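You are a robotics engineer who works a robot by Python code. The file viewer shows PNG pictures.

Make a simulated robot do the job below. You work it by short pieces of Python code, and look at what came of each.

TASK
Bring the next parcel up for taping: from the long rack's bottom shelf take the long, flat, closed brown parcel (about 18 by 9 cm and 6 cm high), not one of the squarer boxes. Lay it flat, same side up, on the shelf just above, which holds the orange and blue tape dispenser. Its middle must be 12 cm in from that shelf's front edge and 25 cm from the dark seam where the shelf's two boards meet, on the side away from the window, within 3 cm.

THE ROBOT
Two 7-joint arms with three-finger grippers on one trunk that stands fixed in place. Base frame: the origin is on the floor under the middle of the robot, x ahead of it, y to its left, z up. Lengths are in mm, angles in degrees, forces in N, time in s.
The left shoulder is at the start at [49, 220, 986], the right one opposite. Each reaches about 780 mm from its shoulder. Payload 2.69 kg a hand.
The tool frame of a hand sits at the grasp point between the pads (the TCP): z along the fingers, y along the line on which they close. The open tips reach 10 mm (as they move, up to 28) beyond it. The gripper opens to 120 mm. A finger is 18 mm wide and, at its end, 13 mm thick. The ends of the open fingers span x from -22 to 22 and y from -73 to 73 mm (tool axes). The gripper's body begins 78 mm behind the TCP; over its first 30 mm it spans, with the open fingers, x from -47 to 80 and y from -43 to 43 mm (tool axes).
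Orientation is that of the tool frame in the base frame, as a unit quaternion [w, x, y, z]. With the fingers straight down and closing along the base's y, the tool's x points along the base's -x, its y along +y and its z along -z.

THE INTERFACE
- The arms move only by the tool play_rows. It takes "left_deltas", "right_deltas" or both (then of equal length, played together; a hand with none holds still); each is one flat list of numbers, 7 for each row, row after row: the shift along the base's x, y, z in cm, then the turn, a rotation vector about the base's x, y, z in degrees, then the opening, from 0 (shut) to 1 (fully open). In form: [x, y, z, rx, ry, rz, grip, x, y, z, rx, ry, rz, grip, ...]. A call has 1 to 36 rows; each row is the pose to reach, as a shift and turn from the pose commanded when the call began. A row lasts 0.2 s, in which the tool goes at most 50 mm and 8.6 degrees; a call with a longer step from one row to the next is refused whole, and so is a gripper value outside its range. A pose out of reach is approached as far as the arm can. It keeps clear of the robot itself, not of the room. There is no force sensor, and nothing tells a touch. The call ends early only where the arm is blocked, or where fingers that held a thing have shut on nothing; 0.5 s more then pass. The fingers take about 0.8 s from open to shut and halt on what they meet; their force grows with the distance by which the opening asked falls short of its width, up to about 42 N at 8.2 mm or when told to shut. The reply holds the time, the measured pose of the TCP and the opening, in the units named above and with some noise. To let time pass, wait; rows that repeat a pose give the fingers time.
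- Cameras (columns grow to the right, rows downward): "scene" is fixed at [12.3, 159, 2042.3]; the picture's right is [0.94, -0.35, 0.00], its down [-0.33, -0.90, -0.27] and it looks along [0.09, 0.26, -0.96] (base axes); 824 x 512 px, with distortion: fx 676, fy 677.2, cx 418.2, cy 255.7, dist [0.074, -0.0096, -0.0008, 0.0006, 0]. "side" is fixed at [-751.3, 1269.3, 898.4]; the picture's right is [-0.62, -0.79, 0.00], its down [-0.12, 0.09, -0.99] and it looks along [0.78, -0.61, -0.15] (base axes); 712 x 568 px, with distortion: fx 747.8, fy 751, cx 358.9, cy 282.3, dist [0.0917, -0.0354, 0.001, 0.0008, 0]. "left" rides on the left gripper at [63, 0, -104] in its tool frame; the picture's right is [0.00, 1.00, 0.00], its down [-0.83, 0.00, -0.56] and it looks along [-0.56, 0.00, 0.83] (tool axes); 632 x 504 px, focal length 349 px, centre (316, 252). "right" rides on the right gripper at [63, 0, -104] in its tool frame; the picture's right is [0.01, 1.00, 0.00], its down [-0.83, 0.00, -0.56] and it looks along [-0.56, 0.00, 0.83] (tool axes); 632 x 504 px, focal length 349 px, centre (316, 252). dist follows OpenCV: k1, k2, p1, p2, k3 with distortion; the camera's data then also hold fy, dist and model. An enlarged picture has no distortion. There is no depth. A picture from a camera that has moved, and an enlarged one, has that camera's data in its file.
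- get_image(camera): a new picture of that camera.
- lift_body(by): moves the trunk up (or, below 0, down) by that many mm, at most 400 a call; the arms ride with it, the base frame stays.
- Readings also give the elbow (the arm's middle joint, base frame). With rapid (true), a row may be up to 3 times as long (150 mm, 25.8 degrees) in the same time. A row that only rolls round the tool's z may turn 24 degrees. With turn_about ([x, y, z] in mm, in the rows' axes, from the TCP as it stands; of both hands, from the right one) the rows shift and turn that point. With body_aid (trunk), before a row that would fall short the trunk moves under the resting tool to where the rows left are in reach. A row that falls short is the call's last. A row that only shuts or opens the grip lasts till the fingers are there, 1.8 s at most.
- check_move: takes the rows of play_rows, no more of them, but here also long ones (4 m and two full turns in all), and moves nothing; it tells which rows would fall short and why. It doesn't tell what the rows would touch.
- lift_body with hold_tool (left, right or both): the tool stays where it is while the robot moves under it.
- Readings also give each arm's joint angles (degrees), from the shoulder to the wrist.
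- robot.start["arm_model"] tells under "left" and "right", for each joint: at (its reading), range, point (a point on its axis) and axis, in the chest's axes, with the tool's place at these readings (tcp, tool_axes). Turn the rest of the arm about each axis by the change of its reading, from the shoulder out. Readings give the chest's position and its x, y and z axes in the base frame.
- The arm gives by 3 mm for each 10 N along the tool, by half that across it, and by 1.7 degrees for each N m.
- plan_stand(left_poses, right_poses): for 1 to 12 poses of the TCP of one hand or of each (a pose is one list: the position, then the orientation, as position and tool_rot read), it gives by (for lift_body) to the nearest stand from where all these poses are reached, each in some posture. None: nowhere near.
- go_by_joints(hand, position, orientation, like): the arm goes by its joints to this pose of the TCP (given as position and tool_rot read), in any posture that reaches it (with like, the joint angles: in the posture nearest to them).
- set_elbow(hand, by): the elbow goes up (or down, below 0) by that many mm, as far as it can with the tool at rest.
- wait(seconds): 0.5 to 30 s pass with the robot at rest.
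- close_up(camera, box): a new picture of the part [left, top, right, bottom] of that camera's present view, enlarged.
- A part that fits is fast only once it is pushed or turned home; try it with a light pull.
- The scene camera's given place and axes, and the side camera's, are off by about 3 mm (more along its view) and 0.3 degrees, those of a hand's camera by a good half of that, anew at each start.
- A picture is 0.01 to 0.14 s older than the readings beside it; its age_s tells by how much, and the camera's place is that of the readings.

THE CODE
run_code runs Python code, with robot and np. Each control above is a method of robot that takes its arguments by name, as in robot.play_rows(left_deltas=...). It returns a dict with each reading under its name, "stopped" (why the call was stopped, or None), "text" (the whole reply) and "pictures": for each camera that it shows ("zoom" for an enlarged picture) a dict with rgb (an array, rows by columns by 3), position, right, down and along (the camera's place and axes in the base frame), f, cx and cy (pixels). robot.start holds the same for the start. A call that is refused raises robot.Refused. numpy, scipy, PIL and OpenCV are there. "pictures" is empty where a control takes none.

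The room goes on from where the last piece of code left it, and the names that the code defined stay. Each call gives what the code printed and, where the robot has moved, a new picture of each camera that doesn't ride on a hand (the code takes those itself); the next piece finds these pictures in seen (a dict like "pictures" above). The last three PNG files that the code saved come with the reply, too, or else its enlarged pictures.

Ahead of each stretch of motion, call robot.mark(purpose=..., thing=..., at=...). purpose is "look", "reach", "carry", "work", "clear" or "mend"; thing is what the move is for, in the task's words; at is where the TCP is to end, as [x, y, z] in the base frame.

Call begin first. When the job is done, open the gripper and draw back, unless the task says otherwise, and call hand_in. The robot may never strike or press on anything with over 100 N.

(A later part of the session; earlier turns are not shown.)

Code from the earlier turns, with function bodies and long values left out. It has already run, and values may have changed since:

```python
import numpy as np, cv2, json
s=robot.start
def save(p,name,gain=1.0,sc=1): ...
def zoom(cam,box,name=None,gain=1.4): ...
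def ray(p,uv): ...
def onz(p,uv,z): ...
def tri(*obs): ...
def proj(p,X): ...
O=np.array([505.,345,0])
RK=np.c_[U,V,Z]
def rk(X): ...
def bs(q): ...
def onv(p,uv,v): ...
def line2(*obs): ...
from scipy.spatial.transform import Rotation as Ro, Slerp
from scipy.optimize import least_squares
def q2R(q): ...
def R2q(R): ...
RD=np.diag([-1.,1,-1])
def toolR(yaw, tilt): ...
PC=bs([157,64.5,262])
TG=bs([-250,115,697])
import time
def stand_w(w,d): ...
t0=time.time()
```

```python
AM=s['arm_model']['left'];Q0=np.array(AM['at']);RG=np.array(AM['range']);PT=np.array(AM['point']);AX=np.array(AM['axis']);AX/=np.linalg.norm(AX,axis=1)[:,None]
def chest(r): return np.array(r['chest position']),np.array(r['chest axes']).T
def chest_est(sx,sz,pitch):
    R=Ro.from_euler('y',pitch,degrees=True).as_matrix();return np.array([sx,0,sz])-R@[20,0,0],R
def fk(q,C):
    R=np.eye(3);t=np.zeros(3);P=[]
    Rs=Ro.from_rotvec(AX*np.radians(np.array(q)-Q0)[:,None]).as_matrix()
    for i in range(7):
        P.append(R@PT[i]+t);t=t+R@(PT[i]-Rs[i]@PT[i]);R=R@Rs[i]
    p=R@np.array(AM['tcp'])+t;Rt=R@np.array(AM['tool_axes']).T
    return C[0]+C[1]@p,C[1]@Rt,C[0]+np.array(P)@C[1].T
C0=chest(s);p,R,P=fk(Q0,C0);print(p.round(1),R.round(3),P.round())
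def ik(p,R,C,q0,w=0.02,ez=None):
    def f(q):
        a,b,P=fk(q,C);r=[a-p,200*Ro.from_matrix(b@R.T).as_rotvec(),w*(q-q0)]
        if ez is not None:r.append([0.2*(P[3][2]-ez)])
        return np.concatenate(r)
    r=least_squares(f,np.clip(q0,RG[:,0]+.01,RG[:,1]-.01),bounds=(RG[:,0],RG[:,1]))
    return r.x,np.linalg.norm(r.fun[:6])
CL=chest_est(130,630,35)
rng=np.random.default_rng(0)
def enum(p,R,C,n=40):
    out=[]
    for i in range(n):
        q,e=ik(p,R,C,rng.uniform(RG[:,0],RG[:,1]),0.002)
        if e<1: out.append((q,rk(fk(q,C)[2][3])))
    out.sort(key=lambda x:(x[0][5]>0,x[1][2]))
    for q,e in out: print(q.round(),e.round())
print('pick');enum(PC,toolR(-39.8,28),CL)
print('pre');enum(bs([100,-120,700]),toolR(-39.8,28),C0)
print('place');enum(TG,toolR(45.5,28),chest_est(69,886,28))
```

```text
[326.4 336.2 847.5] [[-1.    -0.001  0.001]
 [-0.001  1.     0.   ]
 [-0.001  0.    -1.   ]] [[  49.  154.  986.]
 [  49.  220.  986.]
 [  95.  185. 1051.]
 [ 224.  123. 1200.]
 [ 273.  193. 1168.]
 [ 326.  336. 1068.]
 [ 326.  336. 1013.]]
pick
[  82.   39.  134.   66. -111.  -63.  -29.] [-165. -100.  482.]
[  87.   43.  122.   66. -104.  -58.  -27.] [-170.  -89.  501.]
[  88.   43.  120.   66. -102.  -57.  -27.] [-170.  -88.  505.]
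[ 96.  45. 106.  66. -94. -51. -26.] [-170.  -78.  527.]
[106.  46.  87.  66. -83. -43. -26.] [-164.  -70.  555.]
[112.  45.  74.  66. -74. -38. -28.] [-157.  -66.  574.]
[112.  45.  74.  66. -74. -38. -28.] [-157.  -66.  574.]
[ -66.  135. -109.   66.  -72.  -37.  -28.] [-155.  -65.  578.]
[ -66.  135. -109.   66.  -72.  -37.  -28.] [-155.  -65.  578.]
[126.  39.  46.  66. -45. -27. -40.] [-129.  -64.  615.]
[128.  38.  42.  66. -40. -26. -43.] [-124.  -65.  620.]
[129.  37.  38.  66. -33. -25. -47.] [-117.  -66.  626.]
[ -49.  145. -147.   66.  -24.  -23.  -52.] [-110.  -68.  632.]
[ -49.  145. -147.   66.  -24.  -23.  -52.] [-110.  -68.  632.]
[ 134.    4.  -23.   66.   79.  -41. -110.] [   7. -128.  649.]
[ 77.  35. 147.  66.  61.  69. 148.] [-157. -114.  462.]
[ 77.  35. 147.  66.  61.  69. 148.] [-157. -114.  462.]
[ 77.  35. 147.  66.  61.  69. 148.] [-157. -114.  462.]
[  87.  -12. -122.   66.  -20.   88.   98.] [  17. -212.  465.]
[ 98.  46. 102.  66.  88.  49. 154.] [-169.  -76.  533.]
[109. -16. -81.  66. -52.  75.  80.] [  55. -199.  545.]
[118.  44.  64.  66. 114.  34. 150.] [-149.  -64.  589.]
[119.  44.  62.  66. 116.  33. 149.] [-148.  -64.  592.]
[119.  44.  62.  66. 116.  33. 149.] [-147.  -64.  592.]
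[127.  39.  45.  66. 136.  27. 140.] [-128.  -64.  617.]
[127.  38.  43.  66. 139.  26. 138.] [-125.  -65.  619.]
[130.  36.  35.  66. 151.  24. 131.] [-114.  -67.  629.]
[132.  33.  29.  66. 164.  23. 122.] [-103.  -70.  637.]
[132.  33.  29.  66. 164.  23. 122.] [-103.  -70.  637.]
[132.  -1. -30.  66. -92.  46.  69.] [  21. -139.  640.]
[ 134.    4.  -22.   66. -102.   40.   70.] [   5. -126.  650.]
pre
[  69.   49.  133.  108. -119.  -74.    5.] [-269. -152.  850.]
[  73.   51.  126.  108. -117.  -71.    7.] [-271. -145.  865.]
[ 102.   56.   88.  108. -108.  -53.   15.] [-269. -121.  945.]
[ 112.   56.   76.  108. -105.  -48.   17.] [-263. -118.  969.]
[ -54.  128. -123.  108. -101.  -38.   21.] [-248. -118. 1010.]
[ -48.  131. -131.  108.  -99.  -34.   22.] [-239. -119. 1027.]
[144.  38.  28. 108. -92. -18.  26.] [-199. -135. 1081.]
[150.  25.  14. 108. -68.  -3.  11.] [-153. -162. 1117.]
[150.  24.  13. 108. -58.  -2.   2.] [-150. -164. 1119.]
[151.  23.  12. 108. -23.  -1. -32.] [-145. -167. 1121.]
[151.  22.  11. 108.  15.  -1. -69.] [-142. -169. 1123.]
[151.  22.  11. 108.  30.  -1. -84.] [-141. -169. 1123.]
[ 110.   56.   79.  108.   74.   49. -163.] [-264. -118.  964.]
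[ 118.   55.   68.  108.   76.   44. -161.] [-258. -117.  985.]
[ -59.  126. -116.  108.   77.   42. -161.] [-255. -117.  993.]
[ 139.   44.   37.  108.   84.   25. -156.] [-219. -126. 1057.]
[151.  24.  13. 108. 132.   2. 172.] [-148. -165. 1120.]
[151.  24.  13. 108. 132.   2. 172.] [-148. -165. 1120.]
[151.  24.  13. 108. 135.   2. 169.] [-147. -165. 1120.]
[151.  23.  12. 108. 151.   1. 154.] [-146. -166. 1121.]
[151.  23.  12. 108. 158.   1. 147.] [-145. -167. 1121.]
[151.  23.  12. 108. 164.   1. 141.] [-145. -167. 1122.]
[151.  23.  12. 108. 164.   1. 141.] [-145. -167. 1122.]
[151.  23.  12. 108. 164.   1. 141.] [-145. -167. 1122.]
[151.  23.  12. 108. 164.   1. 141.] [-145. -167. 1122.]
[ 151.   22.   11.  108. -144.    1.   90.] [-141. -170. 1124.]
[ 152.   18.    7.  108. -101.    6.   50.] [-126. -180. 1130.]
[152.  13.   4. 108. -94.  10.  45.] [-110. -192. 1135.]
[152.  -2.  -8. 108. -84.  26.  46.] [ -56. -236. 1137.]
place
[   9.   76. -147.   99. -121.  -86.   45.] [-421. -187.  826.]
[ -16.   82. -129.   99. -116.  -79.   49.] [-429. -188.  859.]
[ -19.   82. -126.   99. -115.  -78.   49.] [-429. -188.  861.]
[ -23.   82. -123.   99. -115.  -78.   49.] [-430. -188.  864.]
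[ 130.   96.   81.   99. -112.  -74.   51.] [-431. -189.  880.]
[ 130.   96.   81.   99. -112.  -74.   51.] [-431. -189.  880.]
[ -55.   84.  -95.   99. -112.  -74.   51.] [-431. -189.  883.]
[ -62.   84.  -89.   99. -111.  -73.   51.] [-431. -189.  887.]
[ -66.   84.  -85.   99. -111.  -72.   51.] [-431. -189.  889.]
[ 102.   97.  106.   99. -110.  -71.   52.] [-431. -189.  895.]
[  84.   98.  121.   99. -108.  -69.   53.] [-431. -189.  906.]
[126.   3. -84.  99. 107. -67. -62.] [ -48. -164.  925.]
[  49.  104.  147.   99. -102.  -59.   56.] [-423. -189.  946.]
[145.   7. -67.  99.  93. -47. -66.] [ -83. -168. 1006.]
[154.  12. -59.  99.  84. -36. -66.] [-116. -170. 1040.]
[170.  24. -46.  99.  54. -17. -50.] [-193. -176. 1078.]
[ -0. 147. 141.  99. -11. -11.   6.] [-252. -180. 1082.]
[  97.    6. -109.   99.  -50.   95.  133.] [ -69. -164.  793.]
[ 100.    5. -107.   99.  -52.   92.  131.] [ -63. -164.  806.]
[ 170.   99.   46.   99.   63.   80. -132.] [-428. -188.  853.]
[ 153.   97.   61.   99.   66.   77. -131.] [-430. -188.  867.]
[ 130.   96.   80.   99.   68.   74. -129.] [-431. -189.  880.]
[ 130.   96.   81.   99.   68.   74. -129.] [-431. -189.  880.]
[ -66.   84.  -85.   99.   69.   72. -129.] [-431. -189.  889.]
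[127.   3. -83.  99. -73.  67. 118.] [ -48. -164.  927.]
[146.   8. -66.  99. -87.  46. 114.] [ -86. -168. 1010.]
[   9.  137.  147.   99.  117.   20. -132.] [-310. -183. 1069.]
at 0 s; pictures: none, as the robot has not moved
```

```python
OBS={'low':([-1150,-18,185],[1150,500,234]),'mid':([-1150,-16,603],[1150,500,668]),'top':([-1150,-16,1038],[1150,500,1115]),
 'open':([-190,20,233],[-5,280,382]),'b602':([-25,50,667],[140,260,815]),'disp':([-540,35,667],[-350,230,740])}
HS=[((x,sy*y,z),r) for sy in(1,-1) for x in(-12,12) for y,z,r in((66,0,10),(68,-20,11),(70,-42,13),(55,-62,13),(38,-80,13))]
HS+=[((x,y,z),24) for x in(-25,0,25) for y in(-22,22) for z in(-100,-125)]+[((72,0,-115),26),((40,0,-140),18),((0,0,-160),38),((0,0,-190),38)]
HP=np.array([h[0] for h in HS],float);HR=np.array([h[1] for h in HS],float)
def spheres(q,C):
    p,R,P=fk(q,C);t=np.linspace(0,1,8)[:,None]
    X=np.r_[p+HP@R.T,P[1]+t*(P[3]-P[1]),P[3]+t*(P[5]-P[3]),[P[4]]];r=np.r_[HR,[52]*8,[50,48,45,45,45,45,45,47],48]
    return X,r
NM=['finger']*20+['body']*12+['cam','cam','fl','fl']+['upper']*8+['elbow']+['fore']*6+['wrist','fore']
def clear(q,C):
    X,r=spheres(q,C);X=(X-O)@RK;best=[]
    for n,(lo,hi) in OBS.items():
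        d=np.linalg.norm(np.maximum(0,np.maximum(lo-X,X-hi)),axis=1)-r;i=d.argmin();best.append((round(d[i]),n,NM[i]))
    return sorted(best)[:2]
for pre in ([100,-130,695],[60,-150,695],[0,-160,700]):
  for ez in (850,900):
    qp,e=ik(bs(pre),toolR(-39.8,28),C0,np.array([73,51,126,108,-117,-71,7.]),ez=ez);print(pre,qp.round(),e)
    for t in np.linspace(0,1,11):
        q=Q0+t*(qp-Q0);p,R,P=fk(q,C0);print('  ',round(t,1),rk(p).round(),p.round(),R[:,2].round(2),rk(P[3]).round(),clear(q,C0))
```

```text
)]
   0.8 [  76. -387.  675.] [288.  15. 675.] [-0.35 -0.41 -0.84] [-172. -146.  877.] [(155, 'top', 'upper'), (185, 'b602', 'fore')]
   0.9 [ 116. -275.  680.] [395.  67. 680.] [ 0.01 -0.46 -0.89] [-220. -147.  857.] [(168, 'mid', 'finger'), (171, 'top', 'upper')]
   1.0 [ 100. -130.  695.] [485. 182. 695.] [ 0.36 -0.3  -0.88] [-270. -152.  850.] [(44, 'mid', 'finger'), (98, 'b602', 'finger')]
[100, -130, 695] [  85.   55.  109.  109. -114.  -62.   13.] 0.0034281226070667324
   0.0 [-121. -132.  848.] [326. 336. 847.] [ 0.  0. -1.] [ -45. -355. 1200.] [(69, 'top', 'wrist'), (177, 'b602', 'finger')]
   0.1 [-136. -213.  776.] [259. 288. 775.] [-0.43 -0.11 -0.9 ] [ -40. -304. 1175.] [(84, 'top', 'wrist'), (156, 'mid', 'finger')]
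   0.2 [-154. -284.  740.] [196. 250. 741.] [-0.72 -0.1  -0.69] [ -41. -259. 1142.] [(141, 'top', 'fore'), (176, 'b602', 'wrist')]
   0.3 [-163. -335.  721.] [154. 220. 721.] [-0.86 -0.02 -0.52] [ -47. -221. 1104.] [(138, 'top', 'fore'), (201, 'mid', 'wrist')]
   0.4 [-157. -371.  703.] [134. 190. 703.] [-0.88  0.07 -0.46] [ -61. -189. 1064.] [(121, 'top', 'upper'), (219, 'mid', 'wrist')]
   0.5 [-129. -396.  682.] [136. 153. 682.] [-0.84  0.08 -0.53] [ -82. -164. 1024.] [(97, 'top', 'upper'), (224, 'b602', 'fore')]
   0.6 [ -79. -407.  663.] [163. 110. 663.] [-0.75 -0.02 -0.66] [-110. -146.  986.] [(88, 'top', 'upper'), (206, 'b602', 'fore')]
   0.7 [ -14. -395.  653.] [219.  73. 653.] [-0.58 -0.19 -0.79] [-144. -134.  953.] [(94, 'top', 'upper'), (190, 'b602', 'fore')]
   0.8 [  52. -345.  654.] [300.  62. 654.] [-0.32 -0.35 -0.88] [-184. -128.  926.] [(106, 'top', 'upper'), (178, 'b602', 'fore')]
   0.9 [  97. -254.  667.] [396.  96. 667.] [ 0.02 -0.4  -0.91] [-228. -127.  908.] [(119, 'top', 'upper'), (146, 'mid', 'finger')]
   1.0 [ 100. -130.  695.] [485. 182. 695.] [ 0.36 -0.3  -0.88] [-273. -132.  900.] [(44, 'mid', 'finger'), (98, 'b602', 'finger')]
[60, -150, 695] [  61.   55.  136.  120. -120.  -73.   10.] 0.004281689822735406
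   0.0 [-121. -132.  848.] [326. 336. 847.] [ 0.  0. -1.] [ -45. -355. 1200.] [(69, 'top', 'wrist'), (177, 'b602', 'finger')]
   0.1 [-139. -240.  764.] [238. 271. 764.] [-0.51 -0.14 -0.85] [ -34. -299. 1165.] [(104, 'top', 'wrist'), (168, 'mid', 'finger')]
   0.2 [-165. -334.  738.] [153. 222. 739.] [-0.83 -0.12 -0.54] [ -30. -252. 1120.] [(154, 'top', 'fore'), (196, 'b602', 'wrist')]
   0.3 [-184. -398.  736.] [ 95. 190. 736.] [-0.95  0.02 -0.3 ] [ -36. -214. 1069.] [(146, 'top', 'upper'), (225, 'mid', 'wrist')]
   0.4 [-183. -440.  731.] [ 66. 159. 731.] [-0.96  0.14 -0.24] [ -51. -185. 1016.] [(119, 'top', 'upper'), (244, 'b602', 'fore')]
   0.5 [-156. -472.  718.] [ 63. 118. 718.] [-0.93  0.15 -0.34] [ -77. -165.  966.] [(114, 'top', 'upper'), (216, 'b602', 'upper')]
   0.6 [-102. -489.  702.] [ 89.  68. 702.] [-0.86 -0.01 -0.51] [-112. -153.  922.] [(128, 'top', 'upper'), (193, 'b602', 'upper')]
   0.7 [ -29. -474.  690.] [152.  27. 690.] [-0.7  -0.25 -0.67] [-156. -147.  885.] [(149, 'top', 'upper'), (194, 'b602', 'upper')]
   0.8 [  40. -410.  682.] [246.  24. 682.] [-0.4  -0.46 -0.79] [-205. -147.  859.] [(170, 'top', 'upper'), (180, 'mid', 'upper')]
   0.9 [  78. -296.  680.] [353.  80. 680.] [-0.01 -0.5  -0.87] [-258. -152.  847.] [(173, 'mid', 'upper'), (182, 'disp', 'upper')]
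   1.0 [  60. -150.  695.] [443. 196. 695.] [ 0.36 -0.3  -0.88] [-310. -160.  850.] [(62, 'mid', 'finger'), (118, 'b602', 'finger')]
[60, -150, 695] [  79.   62.  113.  120. -116.  -63.   16.] 0.004382097629785181
   0.0 [-121. -132.  848.] [326. 336. 847.] [ 0.  0. -1.] [ -45. -355. 1200.] [(69, 'top', 'wrist'), (177, 'b602', 'finger')]
   0.1 [-141. -224.  772.] [248. 284. 772.] [-0.45 -0.13 -0.88] [ -41. -300. 1173.] [(90, 'top', 'wrist'), (163, 'mid', 'finger')]
   0.2 [-164. -304.  741.] [175. 244. 741.] [-0.76 -0.13 -0.64] [ -42. -252. 1136.] [(146, 'top', 'fore'), (182, 'b602', 'wrist')]
   0.3 [-180. -360.  728.] [124. 214. 728.] [-0.9  -0.04 -0.43] [ -52. -211. 1094.] [(137, 'top', 'fore'), (206, 'mid', 'wrist')]
   0.4 [-179. -398.  716.] [ 98. 186. 716.] [-0.93  0.05 -0.37] [ -69. -179. 1050.] [(111, 'top', 'upper'), (231, 'mid', 'wrist')]
   0.5 [-156. -424.  698.] [ 96. 152. 697.] [-0.9   0.06 -0.44] [ -95. -154. 1007.] [(90, 'top', 'upper'), (218, 'b602', 'fore')]
   0.6 [-110. -437.  678.] [121. 111. 678.] [-0.81 -0.04 -0.58] [-129. -138.  967.] [(89, 'top', 'upper'), (203, 'b602', 'fore')]
   0.7 [ -47. -423.  664.] [175.  76. 664.] [-0.64 -0.22 -0.73] [-170. -129.  935.] [(101, 'top', 'upper'), (193, 'b602', 'fore')]
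   0.8 [  17. -371.  660.] [257.  69. 660.] [-0.37 -0.39 -0.85] [-216. -127.  911.] [(117, 'top', 'upper'), (191, 'b602', 'fore')]
   0.9 [  59. -276.  668.] [354. 107. 668.] [-0.01 -0.43 -0.9 ] [-264. -131.  899.] [(128, 'top', 'upper'), (167, 'mid', 'finger')]
   1.0 [  60. -150.  695.] [443. 196. 695.] [ 0.36 -0.3  -0.88] [-312. -140.  900.] [(62, 'mid', 'finger'), (118, 'b602', 'finger')]
[0, -160, 700] [  47.   67.  147.  129. -117.  -69.   10.] 1.5932308071387051
   0.0 [-121. -132.  848.] [326. 336. 847.] [ 0.  0. -1.] [ -45. -355. 1200.] [(69, 'top', 'wrist'), (177, 'b602', 'finger')]
   0.1 [-143. -254.  757.] [226. 264. 757.] [-0.54 -0.17 -0.83] [ -34. -292. 1160.] [(115, 'top', 'wrist'), (173, 'mid', 'finger')]
   0.2 [-173. -361.  737.] [129. 209. 737.] [-0.86 -0.17 -0.47] [ -32. -240. 1107.] [(150, 'top', 'fore'), (207, 'mid', 'wrist')]
   0.3 [-194. -433.  746.] [ 63. 172. 745.] [-0.98 -0.04 -0.2 ] [ -43. -200. 1048.] [(132, 'top', 'upper'), (239, 'mid', 'wrist')]
   0.4 [-194. -479.  752.] [ 31. 140. 752.] [-0.99  0.06 -0.12] [ -67. -172.  989.] [(111, 'top', 'upper'), (233, 'b602', 'upper')]
   0.5 [-170. -510.  748.] [ 26. 100. 748.] [-0.98  0.04 -0.2 ] [-103. -154.  935.] [(121, 'top', 'upper'), (197, 'b602', 'upper')]
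   0.6 [-118. -522.  736.] [ 55.  55. 736.] [-0.92 -0.15 -0.36] [-150. -147.  890.] [(145, 'top', 'upper'), (193, 'b602', 'upper')]
   0.7 [ -52. -498.  718.] [119.  26. 718.] [-0.74 -0.41 -0.53] [-205. -147.  859.] [(170, 'top', 'upper'), (180, 'mid', 'upper')]
   0.8 [   6. -422.  697.] [213.  40. 697.] [-0.42 -0.58 -0.69] [-264. -154.  845.] [(173, 'mid', 'upper'), (181, 'disp', 'upper')]
   0.9 [  27. -302.  684.] [312. 111. 684.] [-0.02 -0.55 -0.83] [-321. -164.  850.] [(177, 'disp', 'upper'), (183, 'mid', 'upper')]
   1.0 [   1. -160.  700.] [394. 230. 700.] [ 0.36 -0.3  -0.89] [-370. -174.  874.] [(73, 'mid', 'finger'), (128, 'b602', 'finger')]
[0, -160, 700] [  56.   71.  135.  130. -116.  -64.   13.] 0.011478753987546072
   0.0 [-121. -132.  848.] [326. 336. 847.] [ 0.  0. -1.] [ -45. -355. 1200.] [(69, 'top', 'wrist'), (177, 'b602', 'finger')]
   0.1 [-144. -245.  760.] [231. 271. 760.] [-0.51 -0.17 -0.84] [ -38. -292. 1164.] [(107, 'top', 'wrist'), (170, 'mid', 'finger')]
   0.2 [-172. -346.  736.] [140. 219. 736.] [-0.83 -0.18 -0.53] [ -39. -238. 1116.] [(144, 'top', 'fore'), (199, 'b602', 'wrist')]
   0.3 [-191. -416.  738.] [ 77. 182. 738.] [-0.96 -0.09 -0.27] [ -52. -196. 1061.] [(128, 'top', 'upper'), (224, 'mid', 'wrist')]
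   0.4 [-192. -462.  740.] [ 45. 150. 740.] [-0.98  0.   -0.19] [ -77. -165. 1006.] [(101, 'top', 'upper'), (227, 'b602', 'fore')]
   0.5 [-168. -492.  733.] [ 40. 112. 733.] [-0.97 -0.02 -0.26] [-113. -146.  955.] [(102, 'top', 'upper'), (204, 'b602', 'upper')]
   0.6 [-121. -502.  720.] [ 67.  71. 720.] [-0.9  -0.18 -0.41] [-160. -137.  913.] [(122, 'top', 'upper'), (198, 'b602', 'upper')]
   0.7 [ -59. -478.  703.] [128.  45. 703.] [-0.72 -0.41 -0.57] [-214. -136.  884.] [(144, 'top', 'upper'), (195, 'mid', 'upper')]
   0.8 [  -5. -408.  686.] [216.  58. 686.] [-0.4  -0.56 -0.72] [-271. -142.  871.] [(157, 'top', 'upper'), (182, 'disp', 'upper')]
   0.9 [  18. -294.  679.] [312. 123. 679.] [-0.01 -0.53 -0.85] [-326. -152.  876.] [(159, 'top', 'upper'), (181, 'disp', 'upper')]
   1.0 [   0. -160.  700.] [393. 231. 700.] [ 0.36 -0.3  -0.88] [-373. -164.  900.] [(73, 'mid', 'finger'), (128, 'b602', 'finger')]
at 0 s; pictures: none, as the robot has not moved
```

```python
FL=np.diag([-1.,-1,1])
def toolF(yaw,tilt): return toolR(yaw,tilt)@FL
for pre,ez in (([100,-135,700],860),([130,-130,700],860)):
    qp,e=ik(bs(pre),toolF(-39.8,28),C0,np.array([73,51,126,108,63,71,7.]),ez=ez);print(pre,qp.round(),e)
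    a=np.array(s['left_position']);b=bs(pre)
    for t in np.linspace(0,1,11):
        q=Q0+t*(qp-Q0);p,R,P=fk(q,C0);k=np.clip((p-a)@(b-a)/((b-a)@(b-a)),0,1)
        print('  ',round(t,1),rk(p).round(),p.round(),round(np.linalg.norm(p-a-k*(b-a))),R[:,2].round(2),rk(P[3]).round(),clear(q,C0))
    for pitch in (25,40):
      q=qp
      for by in (100,200,300,356):
        C=chest_est(49+by*.22,986-by,25+(pitch-25)*by/356);q,e=ik(b-[0,0,by],toolF(-39.8,28),C,q);print(' down',by,q.round(),round(e,1),rk(fk(q,C)[2][3]).round(),clear(q,C))
      for w in ([140,-30,340],[150,64,335],[157,64,265]):
        q,e=ik(bs(w),toolF(-39.8,28),C,q);print(' in',w,q.round(),round(e,1),rk(fk(q,C)[2][3]).round(),clear(q,C))
```

```text
[100, -135, 700] [ 72.  51. 127. 111.  61.  72.  10.] 0.0010433589941109466
   0.0 [-121. -132.  848.] [326. 336. 847.] 0 [ 0.  0. -1.] [ -45. -355. 1200.] [(69, 'top', 'wrist'), (177, 'b602', 'finger')]
   0.1 [ -93. -169.  744.] [321. 290. 744.] 79 [-0.15 -0.06 -0.99] [ -35. -303. 1169.] [(94, 'top', 'wrist'), (110, 'mid', 'finger')]
   0.2 [ -59. -238.  662.] [296. 217. 662.] 159 [-0.24 -0.16 -0.96] [ -32. -259. 1130.] [(142, 'mid', 'finger'), (154, 'top', 'fore')]
   0.3 [ -18. -321.  614.] [267. 129. 614.] 232 [-0.28 -0.3  -0.91] [ -36. -222. 1085.] [(153, 'top', 'fore'), (205, 'mid', 'body')]
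   0.4 [  33. -398.  602.] [249.  38. 602.] 288 [-0.26 -0.44 -0.86] [ -48. -193. 1039.] [(125, 'top', 'upper'), (249, 'b602', 'fore')]
   0.5 [  90. -444.  619.] [258. -35. 619.] 320 [-0.18 -0.58 -0.8 ] [ -68. -171.  993.] [(109, 'top', 'upper'), (233, 'b602', 'fore')]
   0.6 [ 146. -447.  649.] [295. -76. 649.] 320 [-0.06 -0.66 -0.75] [ -96. -155.  951.] [(112, 'top', 'upper'), (204, 'b602', 'upper')]
   0.7 [ 185. -404.  678.] [354. -73. 678.] 283 [ 0.1  -0.68 -0.73] [-133. -145.  915.] [(127, 'top', 'upper'), (192, 'b602', 'upper')]
   0.8 [ 196. -325.  694.] [416. -24. 694.] 213 [ 0.24 -0.61 -0.75] [-175. -141.  886.] [(145, 'top', 'upper'), (184, 'b602', 'fore')]
   0.9 [ 167. -229.  699.] [464.  64. 699.] 116 [ 0.34 -0.48 -0.81] [-222. -142.  867.] [(139, 'mid', 'finger'), (160, 'top', 'upper')]
   1.0 [ 100. -135.  700.] [482. 179. 700.] 0 [ 0.36 -0.3  -0.88] [-271. -147.  860.] [(50, 'mid', 'finger'), (103, 'b602', 'finger')]
 down 100 [ 70.  53. 127. 116.  60.  72.  13.] 0.0 [-271. -133.  762.] [(37, 'mid', 'finger'), (105, 'b602', 'finger')]
 down 200 [ 68.  56. 127. 122.  59.  72.  16.] 0.0 [-271. -120.  665.] [(46, 'mid', 'fore'), (122, 'disp', 'upper')]
 down 300 [ 66.  59. 128. 127.  58.  71.  19.] 0.0 [-270. -106.  568.] [(44, 'mid', 'fore'), (109, 'open', 'finger')]
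 down 356 [ 64.  61. 128. 130.  57.  71.  21.] 0.0 [-269.  -99.  515.] [(69, 'mid', 'upper'), (99, 'open', 'finger')]
 in [140, -30, 340] [ 72.  53. 129. 102.  67.  69.  -1.] 0.0 [-228.  -90.  512.] [(25, 'mid', 'wrist'), (65, 'open', 'body')]
 in [150, 64, 335] [ 79.  46. 131.  75.  73.  69. -22.] 0.0 [-184.  -84.  517.] [(26, 'mid', 'wrist'), (65, 'open', 'body')]
 in [157, 64, 265] [ 75.  41. 129.  65.  72.  61. -28.] 0.0 [-167.  -97.  491.] [(15, 'low', 'finger'), (41, 'open', 'fore')]
 down 100 [ 73.  53. 129. 116.  60.  73.  13.] 0.0 [-271. -135.  758.] [(37, 'mid', 'finger'), (105, 'b602', 'finger')]
 down 200 [ 74.  55. 131. 122.  59.  73.  15.] 0.0 [-270. -123.  657.] [(48, 'mid', 'fore'), (125, 'disp', 'upper')]
 down 300 [ 74.  57. 132. 127.  57.  74.  17.] 0.0 [-269. -112.  557.] [(50, 'mid', 'fore'), (109, 'open', 'finger')]
 down 356 [ 75.  59. 133. 130.  57.  74.  19.] 0.0 [-268. -106.  502.] [(81, 'mid', 'fore'), (99, 'open', 'finger')]
 in [140, -30, 340] [ 83.  51. 135. 102.  65.  72.  -2.] 0.0 [-225.  -95.  500.] [(25, 'mid', 'wrist'), (65, 'open', 'body')]
 in [150, 64, 335] [ 92.  44. 136.  75.  71.  72. -23.] 0.0 [-181.  -88.  508.] [(26, 'mid', 'wrist'), (65, 'open', 'body')]
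 in [157, 64, 265] [ 88.  39. 134.  65.  69.  63. -29.] 0.0 [-165. -101.  484.] [(15, 'low', 'finger'), (40, 'open', 'fore')]
[130, -130, 700] [ 76.  45. 124. 104.  61.  72.   9.] 0.0014385654105644689
   0.0 [-121. -132.  848.] [326. 336. 847.] 0 [ 0.  0. -1.] [ -45. -355. 1200.] [(69, 'top', 'wrist'), (177, 'b602', 'finger')]
   0.1 [ -89. -162.  748.] [328. 292. 748.] 76 [-0.13 -0.05 -0.99] [ -35. -306. 1170.] [(90, 'top', 'wrist'), (107, 'mid', 'finger')]
   0.2 [ -51. -224.  667.] [312. 221. 667.] 152 [-0.21 -0.14 -0.97] [ -30. -264. 1133.] [(130, 'mid', 'finger'), (155, 'top', 'fore')]
   0.3 [  -5. -302.  616.] [290. 133. 616.] 222 [-0.23 -0.27 -0.93] [ -32. -229. 1091.] [(154, 'top', 'fore'), (193, 'mid', 'body')]
   0.4 [  49. -375.  600.] [277.  43. 600.] 276 [-0.2  -0.41 -0.89] [ -42. -201. 1047.] [(133, 'top', 'upper'), (245, 'mid', 'wrist')]
   0.5 [ 109. -423.  614.] [286. -33. 614.] 306 [-0.13 -0.54 -0.83] [ -58. -179. 1004.] [(114, 'top', 'upper'), (239, 'b602', 'fore')]
   0.6 [ 166. -429.  644.] [323. -77. 644.] 306 [-0.   -0.63 -0.78] [ -82. -162.  963.] [(112, 'top', 'upper'), (213, 'b602', 'upper')]
   0.7 [ 207. -390.  674.] [379. -79. 674.] 273 [ 0.14 -0.64 -0.75] [-114. -151.  926.] [(123, 'top', 'upper'), (194, 'b602', 'upper')]
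   0.8 [ 220. -316.  694.] [440. -34. 694.] 206 [ 0.27 -0.58 -0.77] [-152. -144.  896.] [(139, 'top', 'upper'), (183, 'b602', 'fore')]
   0.9 [ 194. -222.  701.] [488.  50. 701.] 113 [ 0.35 -0.46 -0.82] [-195. -142.  873.] [(134, 'mid', 'finger'), (156, 'top', 'upper')]
   1.0 [ 130. -130.  700.] [507. 161. 700.] 0 [ 0.36 -0.3  -0.88] [-241. -145.  860.] [(46, 'mid', 'finger'), (98, 'b602', 'finger')]
 down 100 [ 74.  48. 124. 110.  60.  72.  12.] 0.0 [-241. -130.  760.] [(32, 'mid', 'finger'), (101, 'b602', 'finger')]
 down 200 [ 72.  51. 124. 116.  59.  73.  16.] 0.0 [-240. -116.  661.] [(42, 'mid', 'fore'), (134, 'disp', 'upper')]
 down 300 [ 70.  53. 124. 121.  58.  73.  19.] 0.0 [-239. -102.  562.] [(41, 'mid', 'fore'), (125, 'open', 'finger')]
 down 356 [ 69.  55. 124. 124.  57.  73.  21.] 0.0 [-238.  -94.  508.] [(71, 'mid', 'upper'), (105, 'low', 'finger')]
 in [140, -30, 340] [ 73.  54. 127. 102.  68.  68.  -0.] 0.0 [-228.  -88.  516.] [(25, 'mid', 'wrist'), (65, 'open', 'body')]
 in [150, 64, 335] [ 80.  46. 129.  75.  74.  69. -22.] 0.0 [-185.  -83.  520.] [(26, 'mid', 'wrist'), (65, 'open', 'body')]
 in [157, 64, 265] [ 75.  41. 128.  65.  73.  60. -28.] 0.0 [-168.  -95.  494.] [(15, 'low', 'finger'), (42, 'open', 'fore')]
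 down 100 [ 78.  48. 125. 110.  60.  73.  12.] 0.0 [-241. -132.  756.] [(32, 'mid', 'finger'), (101, 'b602', 'finger')]
 down 200 [ 79.  50. 127. 116.  58.  74.  15.] 0.0 [-240. -119.  653.] [(44, 'mid', 'fore'), (138, 'disp', 'upper')]
 down 300 [ 80.  52. 129. 121.  57.  75.  17.] 0.0 [-238. -107.  551.] [(48, 'mid', 'fore'), (125, 'open', 'finger')]
 down 356 [ 80.  53. 130. 124.  56.  75.  19.] 0.0 [-237. -101.  494.] [(82, 'mid', 'fore'), (105, 'low', 'finger')]
 in [140, -30, 340] [ 84.  52. 133. 102.  66.  71.  -2.] 0.0 [-226.  -94.  504.] [(25, 'mid', 'wrist'), (65, 'open', 'body')]
 in [150, 64, 335] [ 92.  45. 134.  75.  72.  71. -23.] 0.0 [-182.  -87.  511.] [(26, 'mid', 'wrist'), (65, 'open', 'body')]
 in [157, 64, 265] [ 88.  40. 132.  65.  70.  63. -29.] 0.0 [-166. -100.  486.] [(15, 'low', 'finger'), (41, 'open', 'fore')]
at 0 s; pictures: none, as the robot has not moved
```

```python
def hop(qa,qb,C,n=21):
    a=fk(qa,C)[0];b=fk(qb,C)[0];dev=0;sink=0;cl=999;xm=999
    for t in np.linspace(0,1,n):
        q=qa+t*(qb-qa);p=fk(q,C)[0];k=np.clip((p-a)@(b-a)/((b-a)@(b-a)),0,1)
        dev=max(dev,np.linalg.norm(p-a-k*(b-a)));sink=max(sink,min(a[2],b[2])-p[2]);cl=min(cl,clear(q,C)[0][0]);xm=min(xm,p[0])
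    return round(dev),round(sink),cl,round(xm)
for pre in ([140,-140,700],[180,-140,700]):
  for tilt in (0,15,28):
    for ez in (880,940,1000,1050):
        qp,e=ik(bs(pre),toolR(-39.8,tilt),C0,np.array([100,50,90,100,-105,-60,10.]),ez=ez)
        print(pre,tilt,ez,qp.round(),round(e,1),hop(Q0,qp,C0))
def rowsto(p0,R0,poses,g):
    out=[]
    for i,(p,R) in enumerate(poses):
        out+=list((np.array(p)-p0)/10)+list(Ro.from_matrix(R@R0.T).as_rotvec(degrees=True))+[g[i] if hasattr(g,'__len__') else g]
    return [float(x) for x in out]
r=robot.check_move(left_deltas=rowsto(np.array(s['left_position']),q2R(s['left_tool_rot']),[(bs([140,-140,700]),toolR(-39.8,28))],1));print({k:v for k,v in r.items() if k!='pictures'})
```

```text
[140, -140, 700] 0 880 [  90.   25.  119.   79. -116. -101.    6.] 0.0 (245, 18, 56, 189)
[140, -140, 700] 0 940 [105.  29.  93.  79. -98. -87.  10.] 0.0 (204, 25, 56, 223)
[140, -140, 700] 0 1000 [120.  27.  68.  79. -81. -72.  10.] 0.0 (156, 24, 56, 262)
[140, -140, 700] 0 1050 [132.  20.  47.  79. -63. -59.   6.] 0.0 (110, 17, 56, 297)
[140, -140, 700] 15 880 [  87.   37.  116.   95. -114.  -84.   11.] 0.0 (279, 33, 56, 158)
[140, -140, 700] 15 940 [ 104.   40.   92.   95. -103.  -71.   16.] 0.0 (233, 44, 56, 195)
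[140, -140, 700] 15 1000 [121.  38.  68.  95. -92. -56.  18.] 0.0 (182, 44, 56, 237)
[140, -140, 700] 15 1050 [133.  31.  48.  95. -79. -43.  16.] 0.0 (139, 35, 56, 271)
[140, -140, 700] 28 880 [  84.   46.  114.  104. -117.  -68.   14.] 0.0 (307, 47, 55, 139)
[140, -140, 700] 28 940 [ 103.   48.   88.  104. -110.  -55.   20.] 0.0 (251, 62, 55, 182)
[140, -140, 700] 28 1000 [ 122.   45.   63.  104. -104.  -41.   26.] 0.0 (194, 62, 55, 226)
[140, -140, 700] 28 1050 [135.  38.  43. 104. -98. -28.  30.] 0.0 (151, 52, 55, 257)
[180, -140, 700] 0 880 [  90.   15.  123.   66. -123. -102.    0.] 0.0 (238, 18, 56, 218)
[180, -140, 700] 0 940 [105.  20.  94.  66. -98. -87.   6.] 0.0 (189, 24, 56, 254)
[180, -140, 700] 0 1000 [120.  17.  65.  66. -75. -71.   5.] 0.0 (135, 22, 56, 295)
[180, -140, 700] 0 1050 [132.   8.  39.  66. -49. -58.  -3.] 0.1 (81, 11, 51, 325)
[180, -140, 700] 15 880 [  89.   29.  116.   84. -116.  -85.    9.] 0.0 (269, 37, 56, 186)
[180, -140, 700] 15 940 [ 105.   32.   91.   84. -102.  -70.   13.] 0.0 (220, 46, 56, 224)
[180, -140, 700] 15 1000 [120.  30.  67.  84. -87. -56.  15.] 0.0 (167, 44, 56, 264)
[180, -140, 700] 15 1050 [132.  23.  47.  84. -70. -42.  11.] 0.0 (122, 34, 56, 297)
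[180, -140, 700] 28 880 [  87.   38.  112.   96. -117.  -68.   13.] 0.0 (294, 53, 55, 167)
[180, -140, 700] 28 940 [ 104.   41.   87.   96. -108.  -55.   19.] 0.0 (238, 66, 55, 209)
[180, -140, 700] 28 1000 [121.  37.  63.  96. -99. -40.  24.] 0.0 (182, 63, 55, 250)
[180, -140, 700] 28 1050 [133.  30.  44.  96. -89. -27.  26.] 0.0 (140, 51, 55, 281)
{'stopped': None, 'text': 'every row is in reach', 'every row is in reach': ''}
at 0 s; pictures: scene, side
```

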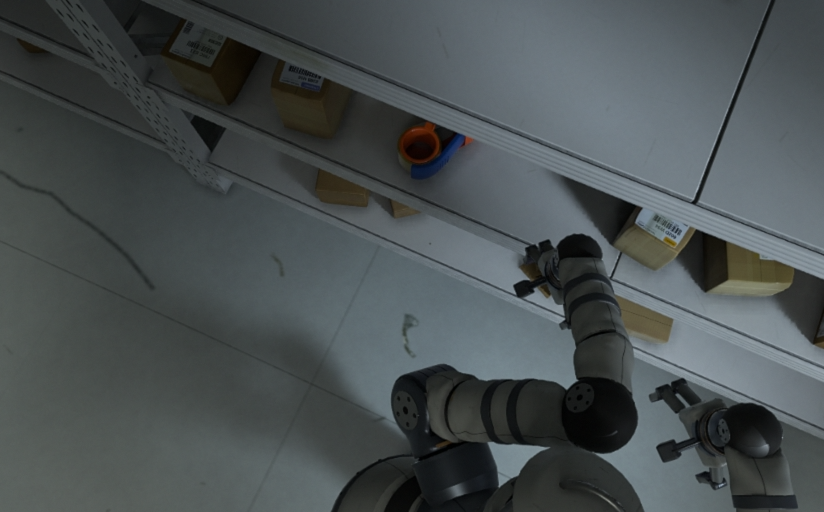

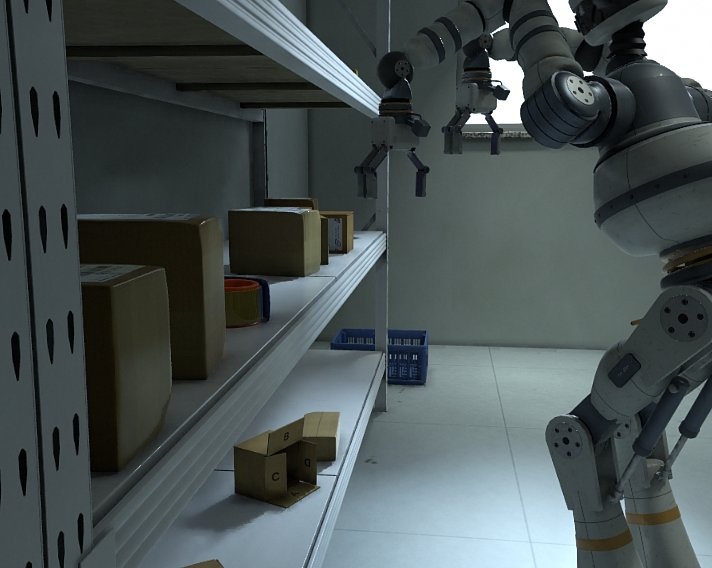

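```python
def rsph(r):
    p=np.array(r['right_position']);R=q2R(r['right_tool_rot']);w=p-220*R[:,2];e=np.array(r['right_elbow']);t=np.linspace(0,1,8)[:,None]
    return np.r_[p+HP@R.T,e+t*(w-e)],np.r_[HR,[47]*8]
RS0=rsph(s)
def rclear(q,C,RS):
    X,r=spheres(q,C);d=np.linalg.norm(X[:,None]-RS[0][None],axis=2)-r[:,None]-RS[1][None];return round(d.min())
for pre in ([-40,-140,690],[0,-140,690],[40,-140,690]):
  for tilt in (-10,0,10):
    for ez in (920,960,1000,1040):
        qp,e=ik(bs(pre),toolR(-39.8,tilt),C0,np.array([100,50,90,100,-105,-60,10.]),ez=ez)
        print(pre,tilt,ez,qp.round(),round(e,1),hop(Q0,qp,C0),min(rclear(Q0+t*(qp-Q0),C0,RS0) for t in np.linspace(0,1,21)),rclear(qp,C0,RS0))
```

```text
[-40, -140, 690] -10 920 [  92.   56.  103.  110. -101.  -98.   13.] 0.0 (254, 12, 51, 121) 27 88
[-40, -140, 690] -10 960 [108.  56.  83. 110. -96. -89.  14.] 0.0 (225, 11, 51, 144) 42 88
[-40, -140, 690] -10 1000 [123.  54.  64. 110. -90. -80.  15.] 0.0 (193, 9, 51, 169) 59 88
[-40, -140, 690] -10 1040 [135.  49.  47. 110. -83. -70.  14.] 0.0 (162, 6, 51, 194) 75 88
[-40, -140, 690] 0 920 [  87.   63.  108.  117. -104.  -89.   12.] 0.0 (279, 16, 51, 101) 42 112
[-40, -140, 690] 0 960 [106.  64.  85. 117. -99. -80.  14.] 0.0 (242, 17, 51, 129) 59 112
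[-40, -140, 690] 0 1000 [125.  62.  63. 117. -95. -71.  15.] 0.0 (204, 15, 51, 158) 79 112
[-40, -140, 690] 0 1040 [139.  56.  44. 117. -89. -61.  15.] 0.0 (171, 11, 51, 184) 97 112
[-40, -140, 690] 10 920 [  77.   70.  117.  122. -107.  -79.   10.] 0.0 (310, 20, 52, 80) 65 141
[-40, -140, 690] 10 960 [ 103.   72.   87.  122. -103.  -70.   13.] 0.0 (259, 24, 52, 117) 82 141
[-40, -140, 690] 10 1000 [ 128.   69.   58.  122. -100.  -61.   15.] 0.0 (209, 22, 52, 153) 103 141
[-40, -140, 690] 10 1040 [145.  63.  37. 122. -96. -51.  16.] 0.0 (174, 17, 52, 181) 105 141
[0, -140, 690] -10 920 [  96.   48.  100.  102. -101.  -98.   13.] 0.0 (240, 11, 51, 144) 11 62
[0, -140, 690] -10 960 [109.  49.  83. 102. -94. -89.  15.] 0.0 (213, 12, 51, 166) 24 62
[0, -140, 690] -10 1000 [122.  46.  65. 102. -87. -79.  15.] 0.0 (183, 10, 51, 191) 39 62
[0, -140, 690] -10 1040 [133.  41.  49. 102. -79. -69.  13.] 0.0 (152, 7, 51, 217) 52 62
[0, -140, 690] 0 920 [  92.   56.  103.  110. -104.  -89.   14.] 0.0 (263, 17, 51, 124) 23 84
[0, -140, 690] 0 960 [108.  56.  84. 110. -98. -80.  15.] 0.0 (231, 19, 51, 150) 38 84
[0, -140, 690] 0 1000 [123.  54.  65. 110. -92. -71.  16.] 0.0 (197, 17, 51, 177) 56 84
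[0, -140, 690] 0 1040 [135.  49.  48. 110. -86. -61.  16.] 0.0 (165, 13, 51, 203) 71 84
[0, -140, 690] 10 920 [  87.   63.  107.  117. -107.  -79.   13.] 0.0 (287, 22, 52, 106) 44 109
[0, -140, 690] 10 960 [ 106.   64.   84.  117. -102.  -70.   15.] 0.0 (247, 26, 52, 137) 60 109
[0, -140, 690] 10 1000 [124.  61.  62. 117. -98. -61.  17.] 0.0 (206, 25, 52, 168) 79 109
[0, -140, 690] 10 1040 [138.  55.  44. 117. -93. -51.  18.] 0.0 (172, 21, 52, 195) 96 109
[40, -140, 690] -10 920 [  98.   41.   99.   94. -101.  -98.   13.] 0.0 (227, 11, 51, 167) -1 45
[40, -140, 690] -10 960 [110.  41.  82.  94. -92. -89.  14.] 0.0 (200, 12, 51, 190) 10 45
[40, -140, 690] -10 1000 [121.  38.  66.  94. -84. -79.  13.] 0.0 (171, 11, 51, 215) 22 45
[40, -140, 690] -10 1040 [131.  33.  50.  94. -74. -69.  11.] 0.0 (139, 7, 51, 242) 35 45
[40, -140, 690] 0 920 [  96.   48.  101.  103. -103.  -89.   14.] 0.0 (248, 18, 51, 148) 7 58
[40, -140, 690] 0 960 [109.  48.  83. 103. -96. -80.  16.] 0.0 (219, 20, 51, 172) 20 58
[40, -140, 690] 0 1000 [122.  46.  66. 103. -90. -71.  16.] 0.0 (187, 19, 51, 199) 34 58
[40, -140, 690] 0 1040 [133.  41.  50. 103. -82. -60.  15.] 0.0 (155, 15, 51, 225) 48 58
[40, -140, 690] 10 920 [  93.   55.  102.  110. -106.  -79.   15.] 0.0 (270, 25, 52, 130) 24 81
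[40, -140, 690] 10 960 [ 108.   56.   83.  110. -101.  -70.   17.] 0.0 (235, 29, 52, 158) 40 81
[40, -140, 690] 10 1000 [123.  53.  64. 110. -96. -61.  18.] 0.0 (199, 28, 52, 187) 55 81
[40, -140, 690] 10 1040 [135.  48.  48. 110. -90. -51.  19.] 0.0 (166, 24, 52, 214) 70 81
at 0 s; pictures: none, as the robot has not moved
```

```python
for pre,tilt in (([80,-140,690],20),([110,-140,690],28),([110,-150,680],28),([120,-150,680],30)):
    for ez in (1010,1030,1050):
        qp,e=ik(bs(pre),toolR(-39.8,tilt),C0,np.array([100,50,90,100,-105,-60,10.]),ez=ez)
        print(pre,tilt,ez,qp.round(),round(e,1),hop(Q0,qp,C0),min(rclear(Q0+t*(qp-Q0),C0,RS0) for t in np.linspace(0,1,21)),rclear(qp,C0,RS0))
for tilt in (20,25,30):
  for w in ([110,-140,334],[140,-30,334],[150,64,334],[157,64,265]):
    q,e=ik(bs(w),toolR(-39.8,tilt),CL,np.array([85,42,125,66,-105,-59,-27.]),ez=505);X,r=spheres(q,CL);print(tilt,w,q.round(),round(e,1),rk(fk(q,CL)[2][3]).round(),clear(q,CL),'cam',rk(X[32]))
zh=zoom('side',[340,40,540,200],'zh.png',1.7)
```

```text
[80, -140, 690] 20 1010 [ 126.   50.   58.  110. -100.  -47.   23.] 0.0 (190, 42, 52, 207) 62 79
[80, -140, 690] 20 1030 [132.  48.  50. 110. -97. -42.  24.] 0.0 (172, 39, 52, 221) 69 79
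[80, -140, 690] 20 1050 [137.  44.  42. 110. -95. -36.  25.] 0.0 (157, 36, 52, 234) 74 79
[110, -140, 690] 28 1010 [ 126.   49.   55.  109. -107.  -37.   29.] 0.0 (187, 55, 51, 220) 68 80
[110, -140, 690] 28 1030 [ 131.   45.   47.  109. -105.  -32.   31.] 0.0 (170, 51, 51, 233) 73 80
[110, -140, 690] 28 1050 [ 136.   42.   40.  109. -104.  -26.   34.] 0.0 (155, 46, 51, 245) 77 80
[110, -150, 680] 28 1010 [ 126.   47.   53.  110. -111.  -35.   34.] 0.0 (185, 52, 54, 218) 70 76
[110, -150, 680] 28 1030 [ 131.   44.   45.  110. -110.  -30.   37.] 0.0 (169, 48, 53, 231) 74 76
[110, -150, 680] 28 1050 [ 136.   40.   38.  110. -110.  -25.   42.] 0.0 (154, 42, 58, 243) 76 76
[120, -150, 680] 30 1010 [ 126.   46.   52.  109. -113.  -33.   36.] 0.0 (183, 55, 54, 223) 70 76
[120, -150, 680] 30 1030 [ 131.   43.   44.  109. -113.  -28.   41.] 0.0 (167, 51, 54, 235) 74 76
[120, -150, 680] 30 1050 [ 136.   38.   37.  109. -115.  -22.   46.] 0.0 (153, 44, 59, 246) 76 76
20 [110, -140, 334] [  80.   53.  123.  125. -121.  -82.   22.] 0.0 [-227.  -92.  505.] [(72, 'mid', 'upper'), (102, 'low', 'finger')] cam [   3.4 -148.8  417.4]
20 [140, -30, 334] [  84.   48.  130.   98. -115.  -80.   -1.] 0.0 [-198.  -88.  505.] [(18, 'mid', 'wrist'), (53, 'open', 'cam')] cam [ 33.4 -38.8 417.4]
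20 [150, 64, 334] [  89.   38.  139.   70. -117.  -83.  -23.] 0.0 [-149.  -89.  505.] [(15, 'mid', 'wrist'), (34, 'open', 'cam')] cam [ 43.4  55.2 417.4]
20 [157, 64, 265] [  91.   38.  123.   61. -110.  -68.  -25.] 0.0 [-142.  -90.  505.] [(17, 'low', 'finger'), (29, 'open', 'cam')] cam [ 50.4  55.2 348.4]
25 [110, -140, 334] [  76.   56.  125.  127. -124.  -75.   22.] 0.0 [-247.  -96.  505.] [(74, 'mid', 'upper'), (101, 'low', 'finger')] cam [  -3.5 -149.3  407.8]
25 [140, -30, 334] [  81.   51.  131.  101. -114.  -74.   -1.] 0.0 [-216.  -90.  505.] [(26, 'mid', 'wrist'), (46, 'open', 'cam')] cam [ 26.5 -39.3 407.8]
25 [150, 64, 334] [  87.   42.  138.   74. -112.  -76.  -23.] 0.0 [-170.  -88.  505.] [(22, 'mid', 'wrist'), (23, 'open', 'cam')] cam [ 36.5  54.7 407.8]
25 [157, 64, 265] [  89.   41.  121.   65. -105.  -61.  -26.] 0.0 [-161.  -88.  505.] [(16, 'low', 'finger'), (23, 'open', 'cam')] cam [ 43.5  54.7 338.8]
30 [110, -140, 334] [  72.   59.  127.  129. -127.  -69.   22.] 0.0 [-265. -102.  505.] [(78, 'mid', 'upper'), (100, 'low', 'finger')] cam [  -9.5 -149.8  397.6]
30 [140, -30, 334] [  78.   54.  132.  104. -114.  -67.   -1.] 0.0 [-234.  -93.  505.] [(34, 'mid', 'wrist'), (41, 'open', 'cam')] cam [ 20.5 -39.8 397.6]
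30 [150, 64, 334] [  85.   46.  137.   77. -108.  -69.  -23.] 0.0 [-189.  -88.  505.] [(13, 'open', 'cam'), (31, 'mid', 'wrist')] cam [ 30.5  54.2 397.6]
30 [157, 64, 265] [  88.   45.  120.   67. -101.  -55.  -27.] 0.0 [-177.  -87.  505.] [(15, 'low', 'finger'), (17, 'open', 'cam')] cam [ 37.5  54.2 328.6]
at 0 s; pictures: zh.png
```

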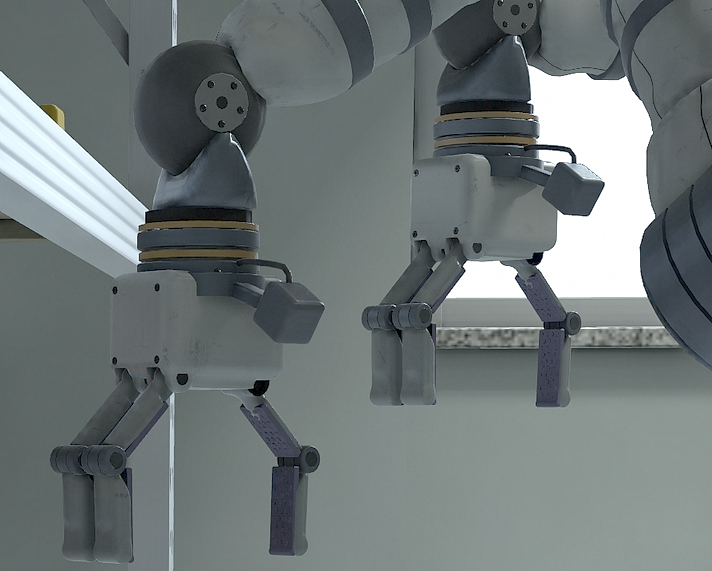

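```python
def rep(r):
    global cur
    cur=r;q=np.array(r['left_joint angles']);C=chest(r)
    print('stopped',r['stopped'],'t',r['time_s'],'tcp',r['left_position'],'rk',rk(r['left_position']),'w',r['left_width'])
    print(' q',q,'elbow rk',rk(r['left_elbow']),'chest',r['chest position'],'pitch',round(np.degrees(np.arcsin(C[1][0,2])),1),r['trunk travel left (down, up)'])
    print(' clear',clear(q,C),'right',rclear(q,C,rsph(r)),rk(r['right_position']),'z axis',q2R(r['left_tool_rot'])[:,2].round(3))
pre=bs([80,-142,690]);Rp=toolR(-39.8,20)
qp,e=ik(pre,Rp,C0,np.array([100,50,90,100,-105,-60,10.]),ez=1035);print(qp.round(),hop(Q0,qp,C0))
robot.mark(purpose='reach',thing='long flat brown parcel',at=[float(x) for x in PC])
r=robot.go_by_joints(hand='left',position=[float(x) for x in pre],orientation=R2q(Rp),like=[float(x) for x in qp]);rep(r);print(r['text'])
```

```text
[133.  47.  48. 110. -97. -40.  25.] (169, 39, 53, 223)
stopped None t 3.1 tcp [462.4, 187.4, 691.7] rk [  80.1 -142.3  691.7] w 120.0
 q [135.3  45.2  44.7 110.3 -96.2 -38.1  25.5] elbow rk [-219.1 -121.8 1041.8] chest [30.7, -0.4, 994.1] pitch 24.9 [-356.0, 82.0]
 clear [(54, 'mid', 'finger'), (55, 'top', 'upper')] right 77 [ 141.7 -288.5  929.9] z axis [ 0.262 -0.219 -0.94 ]
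time_s: 3.1
left_position: [462.4, 187.4, 691.7]
left_tool_rot: [0.163, 0.335, 0.926, -0.059]
left_width: 120.0
left_joint angles: [135.3, 45.2, 44.7, 110.3, -96.2, -38.1, 25.5]
left_elbow: [263.4, 411.7, 1041.8]
right_position: [403.9, 39.9, 929.9]
right_tool_rot: [0.001, 0.0, 1.0, 0.0]
right_width: 119.9
right_joint angles: [149.1, 2.8, 77.4, 78.4, 125.4, 87.8, -109.0]
right_elbow: [295.5, -208.3, 1144.2]
trunk travel left (down, up): [-356.0, 82.0]
chest position: [30.7, -0.4, 994.1]
chest axes: [[0.9067, 0.0, -0.4217], [0.0, 1.0, 0.0], [0.4217, 0.0, 0.9067]]
at 3 s; pictures: scene, side
```

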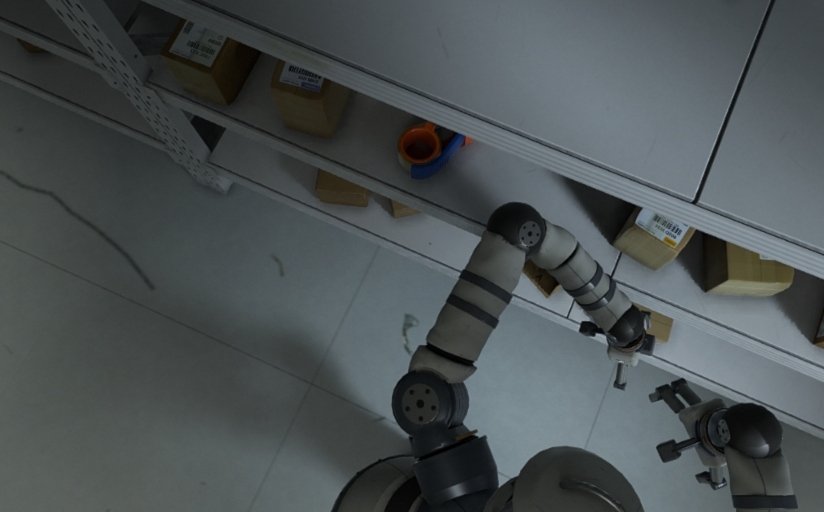

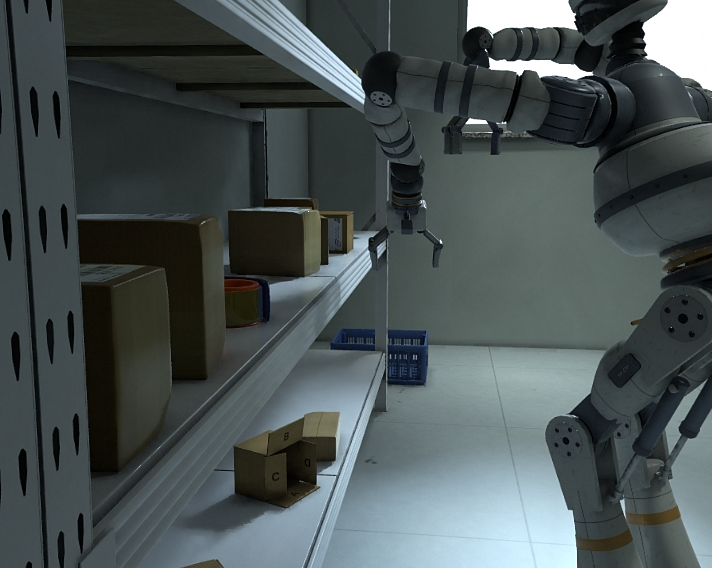

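```python
r=robot.set_elbow(hand='left',by=-185);rep(r)
L1=robot.get_image(camera='left')['pictures']['left'];save(L1,'l.png',1.4)
q=np.array(r['left_joint angles']);b=np.array(r['left_position'])
for by in (60,120,180,240,300,356):
    C=chest_est(49+by*.25,986-by,25+12*by/356);q,e=ik(b-[0,0,by],Rp,C,q);print(' down',by,q.round(),round(e,1),rk(fk(q,C)[2][3]).round(),clear(q,C))
```

```text
stopped None t 5.2 tcp [462.0, 188.3, 690.1] rk [  79.2 -141.9  690.1] w 120.0
 q [  72.    48.5  127.5  110.2 -118.3  -81.5   10.2] elbow rk [-262.2 -149.5  854.8] chest [30.7, -0.4, 994.6] pitch 24.9 [-356.0, 82.0]
 clear [(53, 'mid', 'finger'), (109, 'b602', 'finger')] right 77 [ 141.8 -288.4  929.9] z axis [ 0.262 -0.219 -0.94 ]
 down 60 [  72.   50.  128.  114. -119.  -82.   12.] 0.0 [-263. -139.  795.] [(44, 'mid', 'finger'), (109, 'b602', 'finger')]
 down 120 [  72.   52.  129.  118. -119.  -82.   14.] 0.0 [-262. -130.  734.] [(43, 'mid', 'finger'), (121, 'b602', 'finger')]
 down 180 [  72.   53.  130.  122. -120.  -82.   16.] 0.0 [-262. -122.  674.] [(50, 'mid', 'fore'), (128, 'disp', 'upper')]
 down 240 [  72.   55.  131.  125. -120.  -83.   17.] 0.0 [-261. -114.  614.] [(44, 'mid', 'fore'), (124, 'open', 'finger')]
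 down 300 [  72.   57.  132.  129. -121.  -83.   19.] 0.0 [-260. -106.  555.] [(49, 'mid', 'fore'), (103, 'open', 'finger')]
 down 356 [  72.   58.  133.  132. -122.  -83.   21.] 0.0 [-258.  -98.  500.] [(80, 'mid', 'fore'), (95, 'open', 'finger')]
at 5 s; pictures: scene, side, l.png
```

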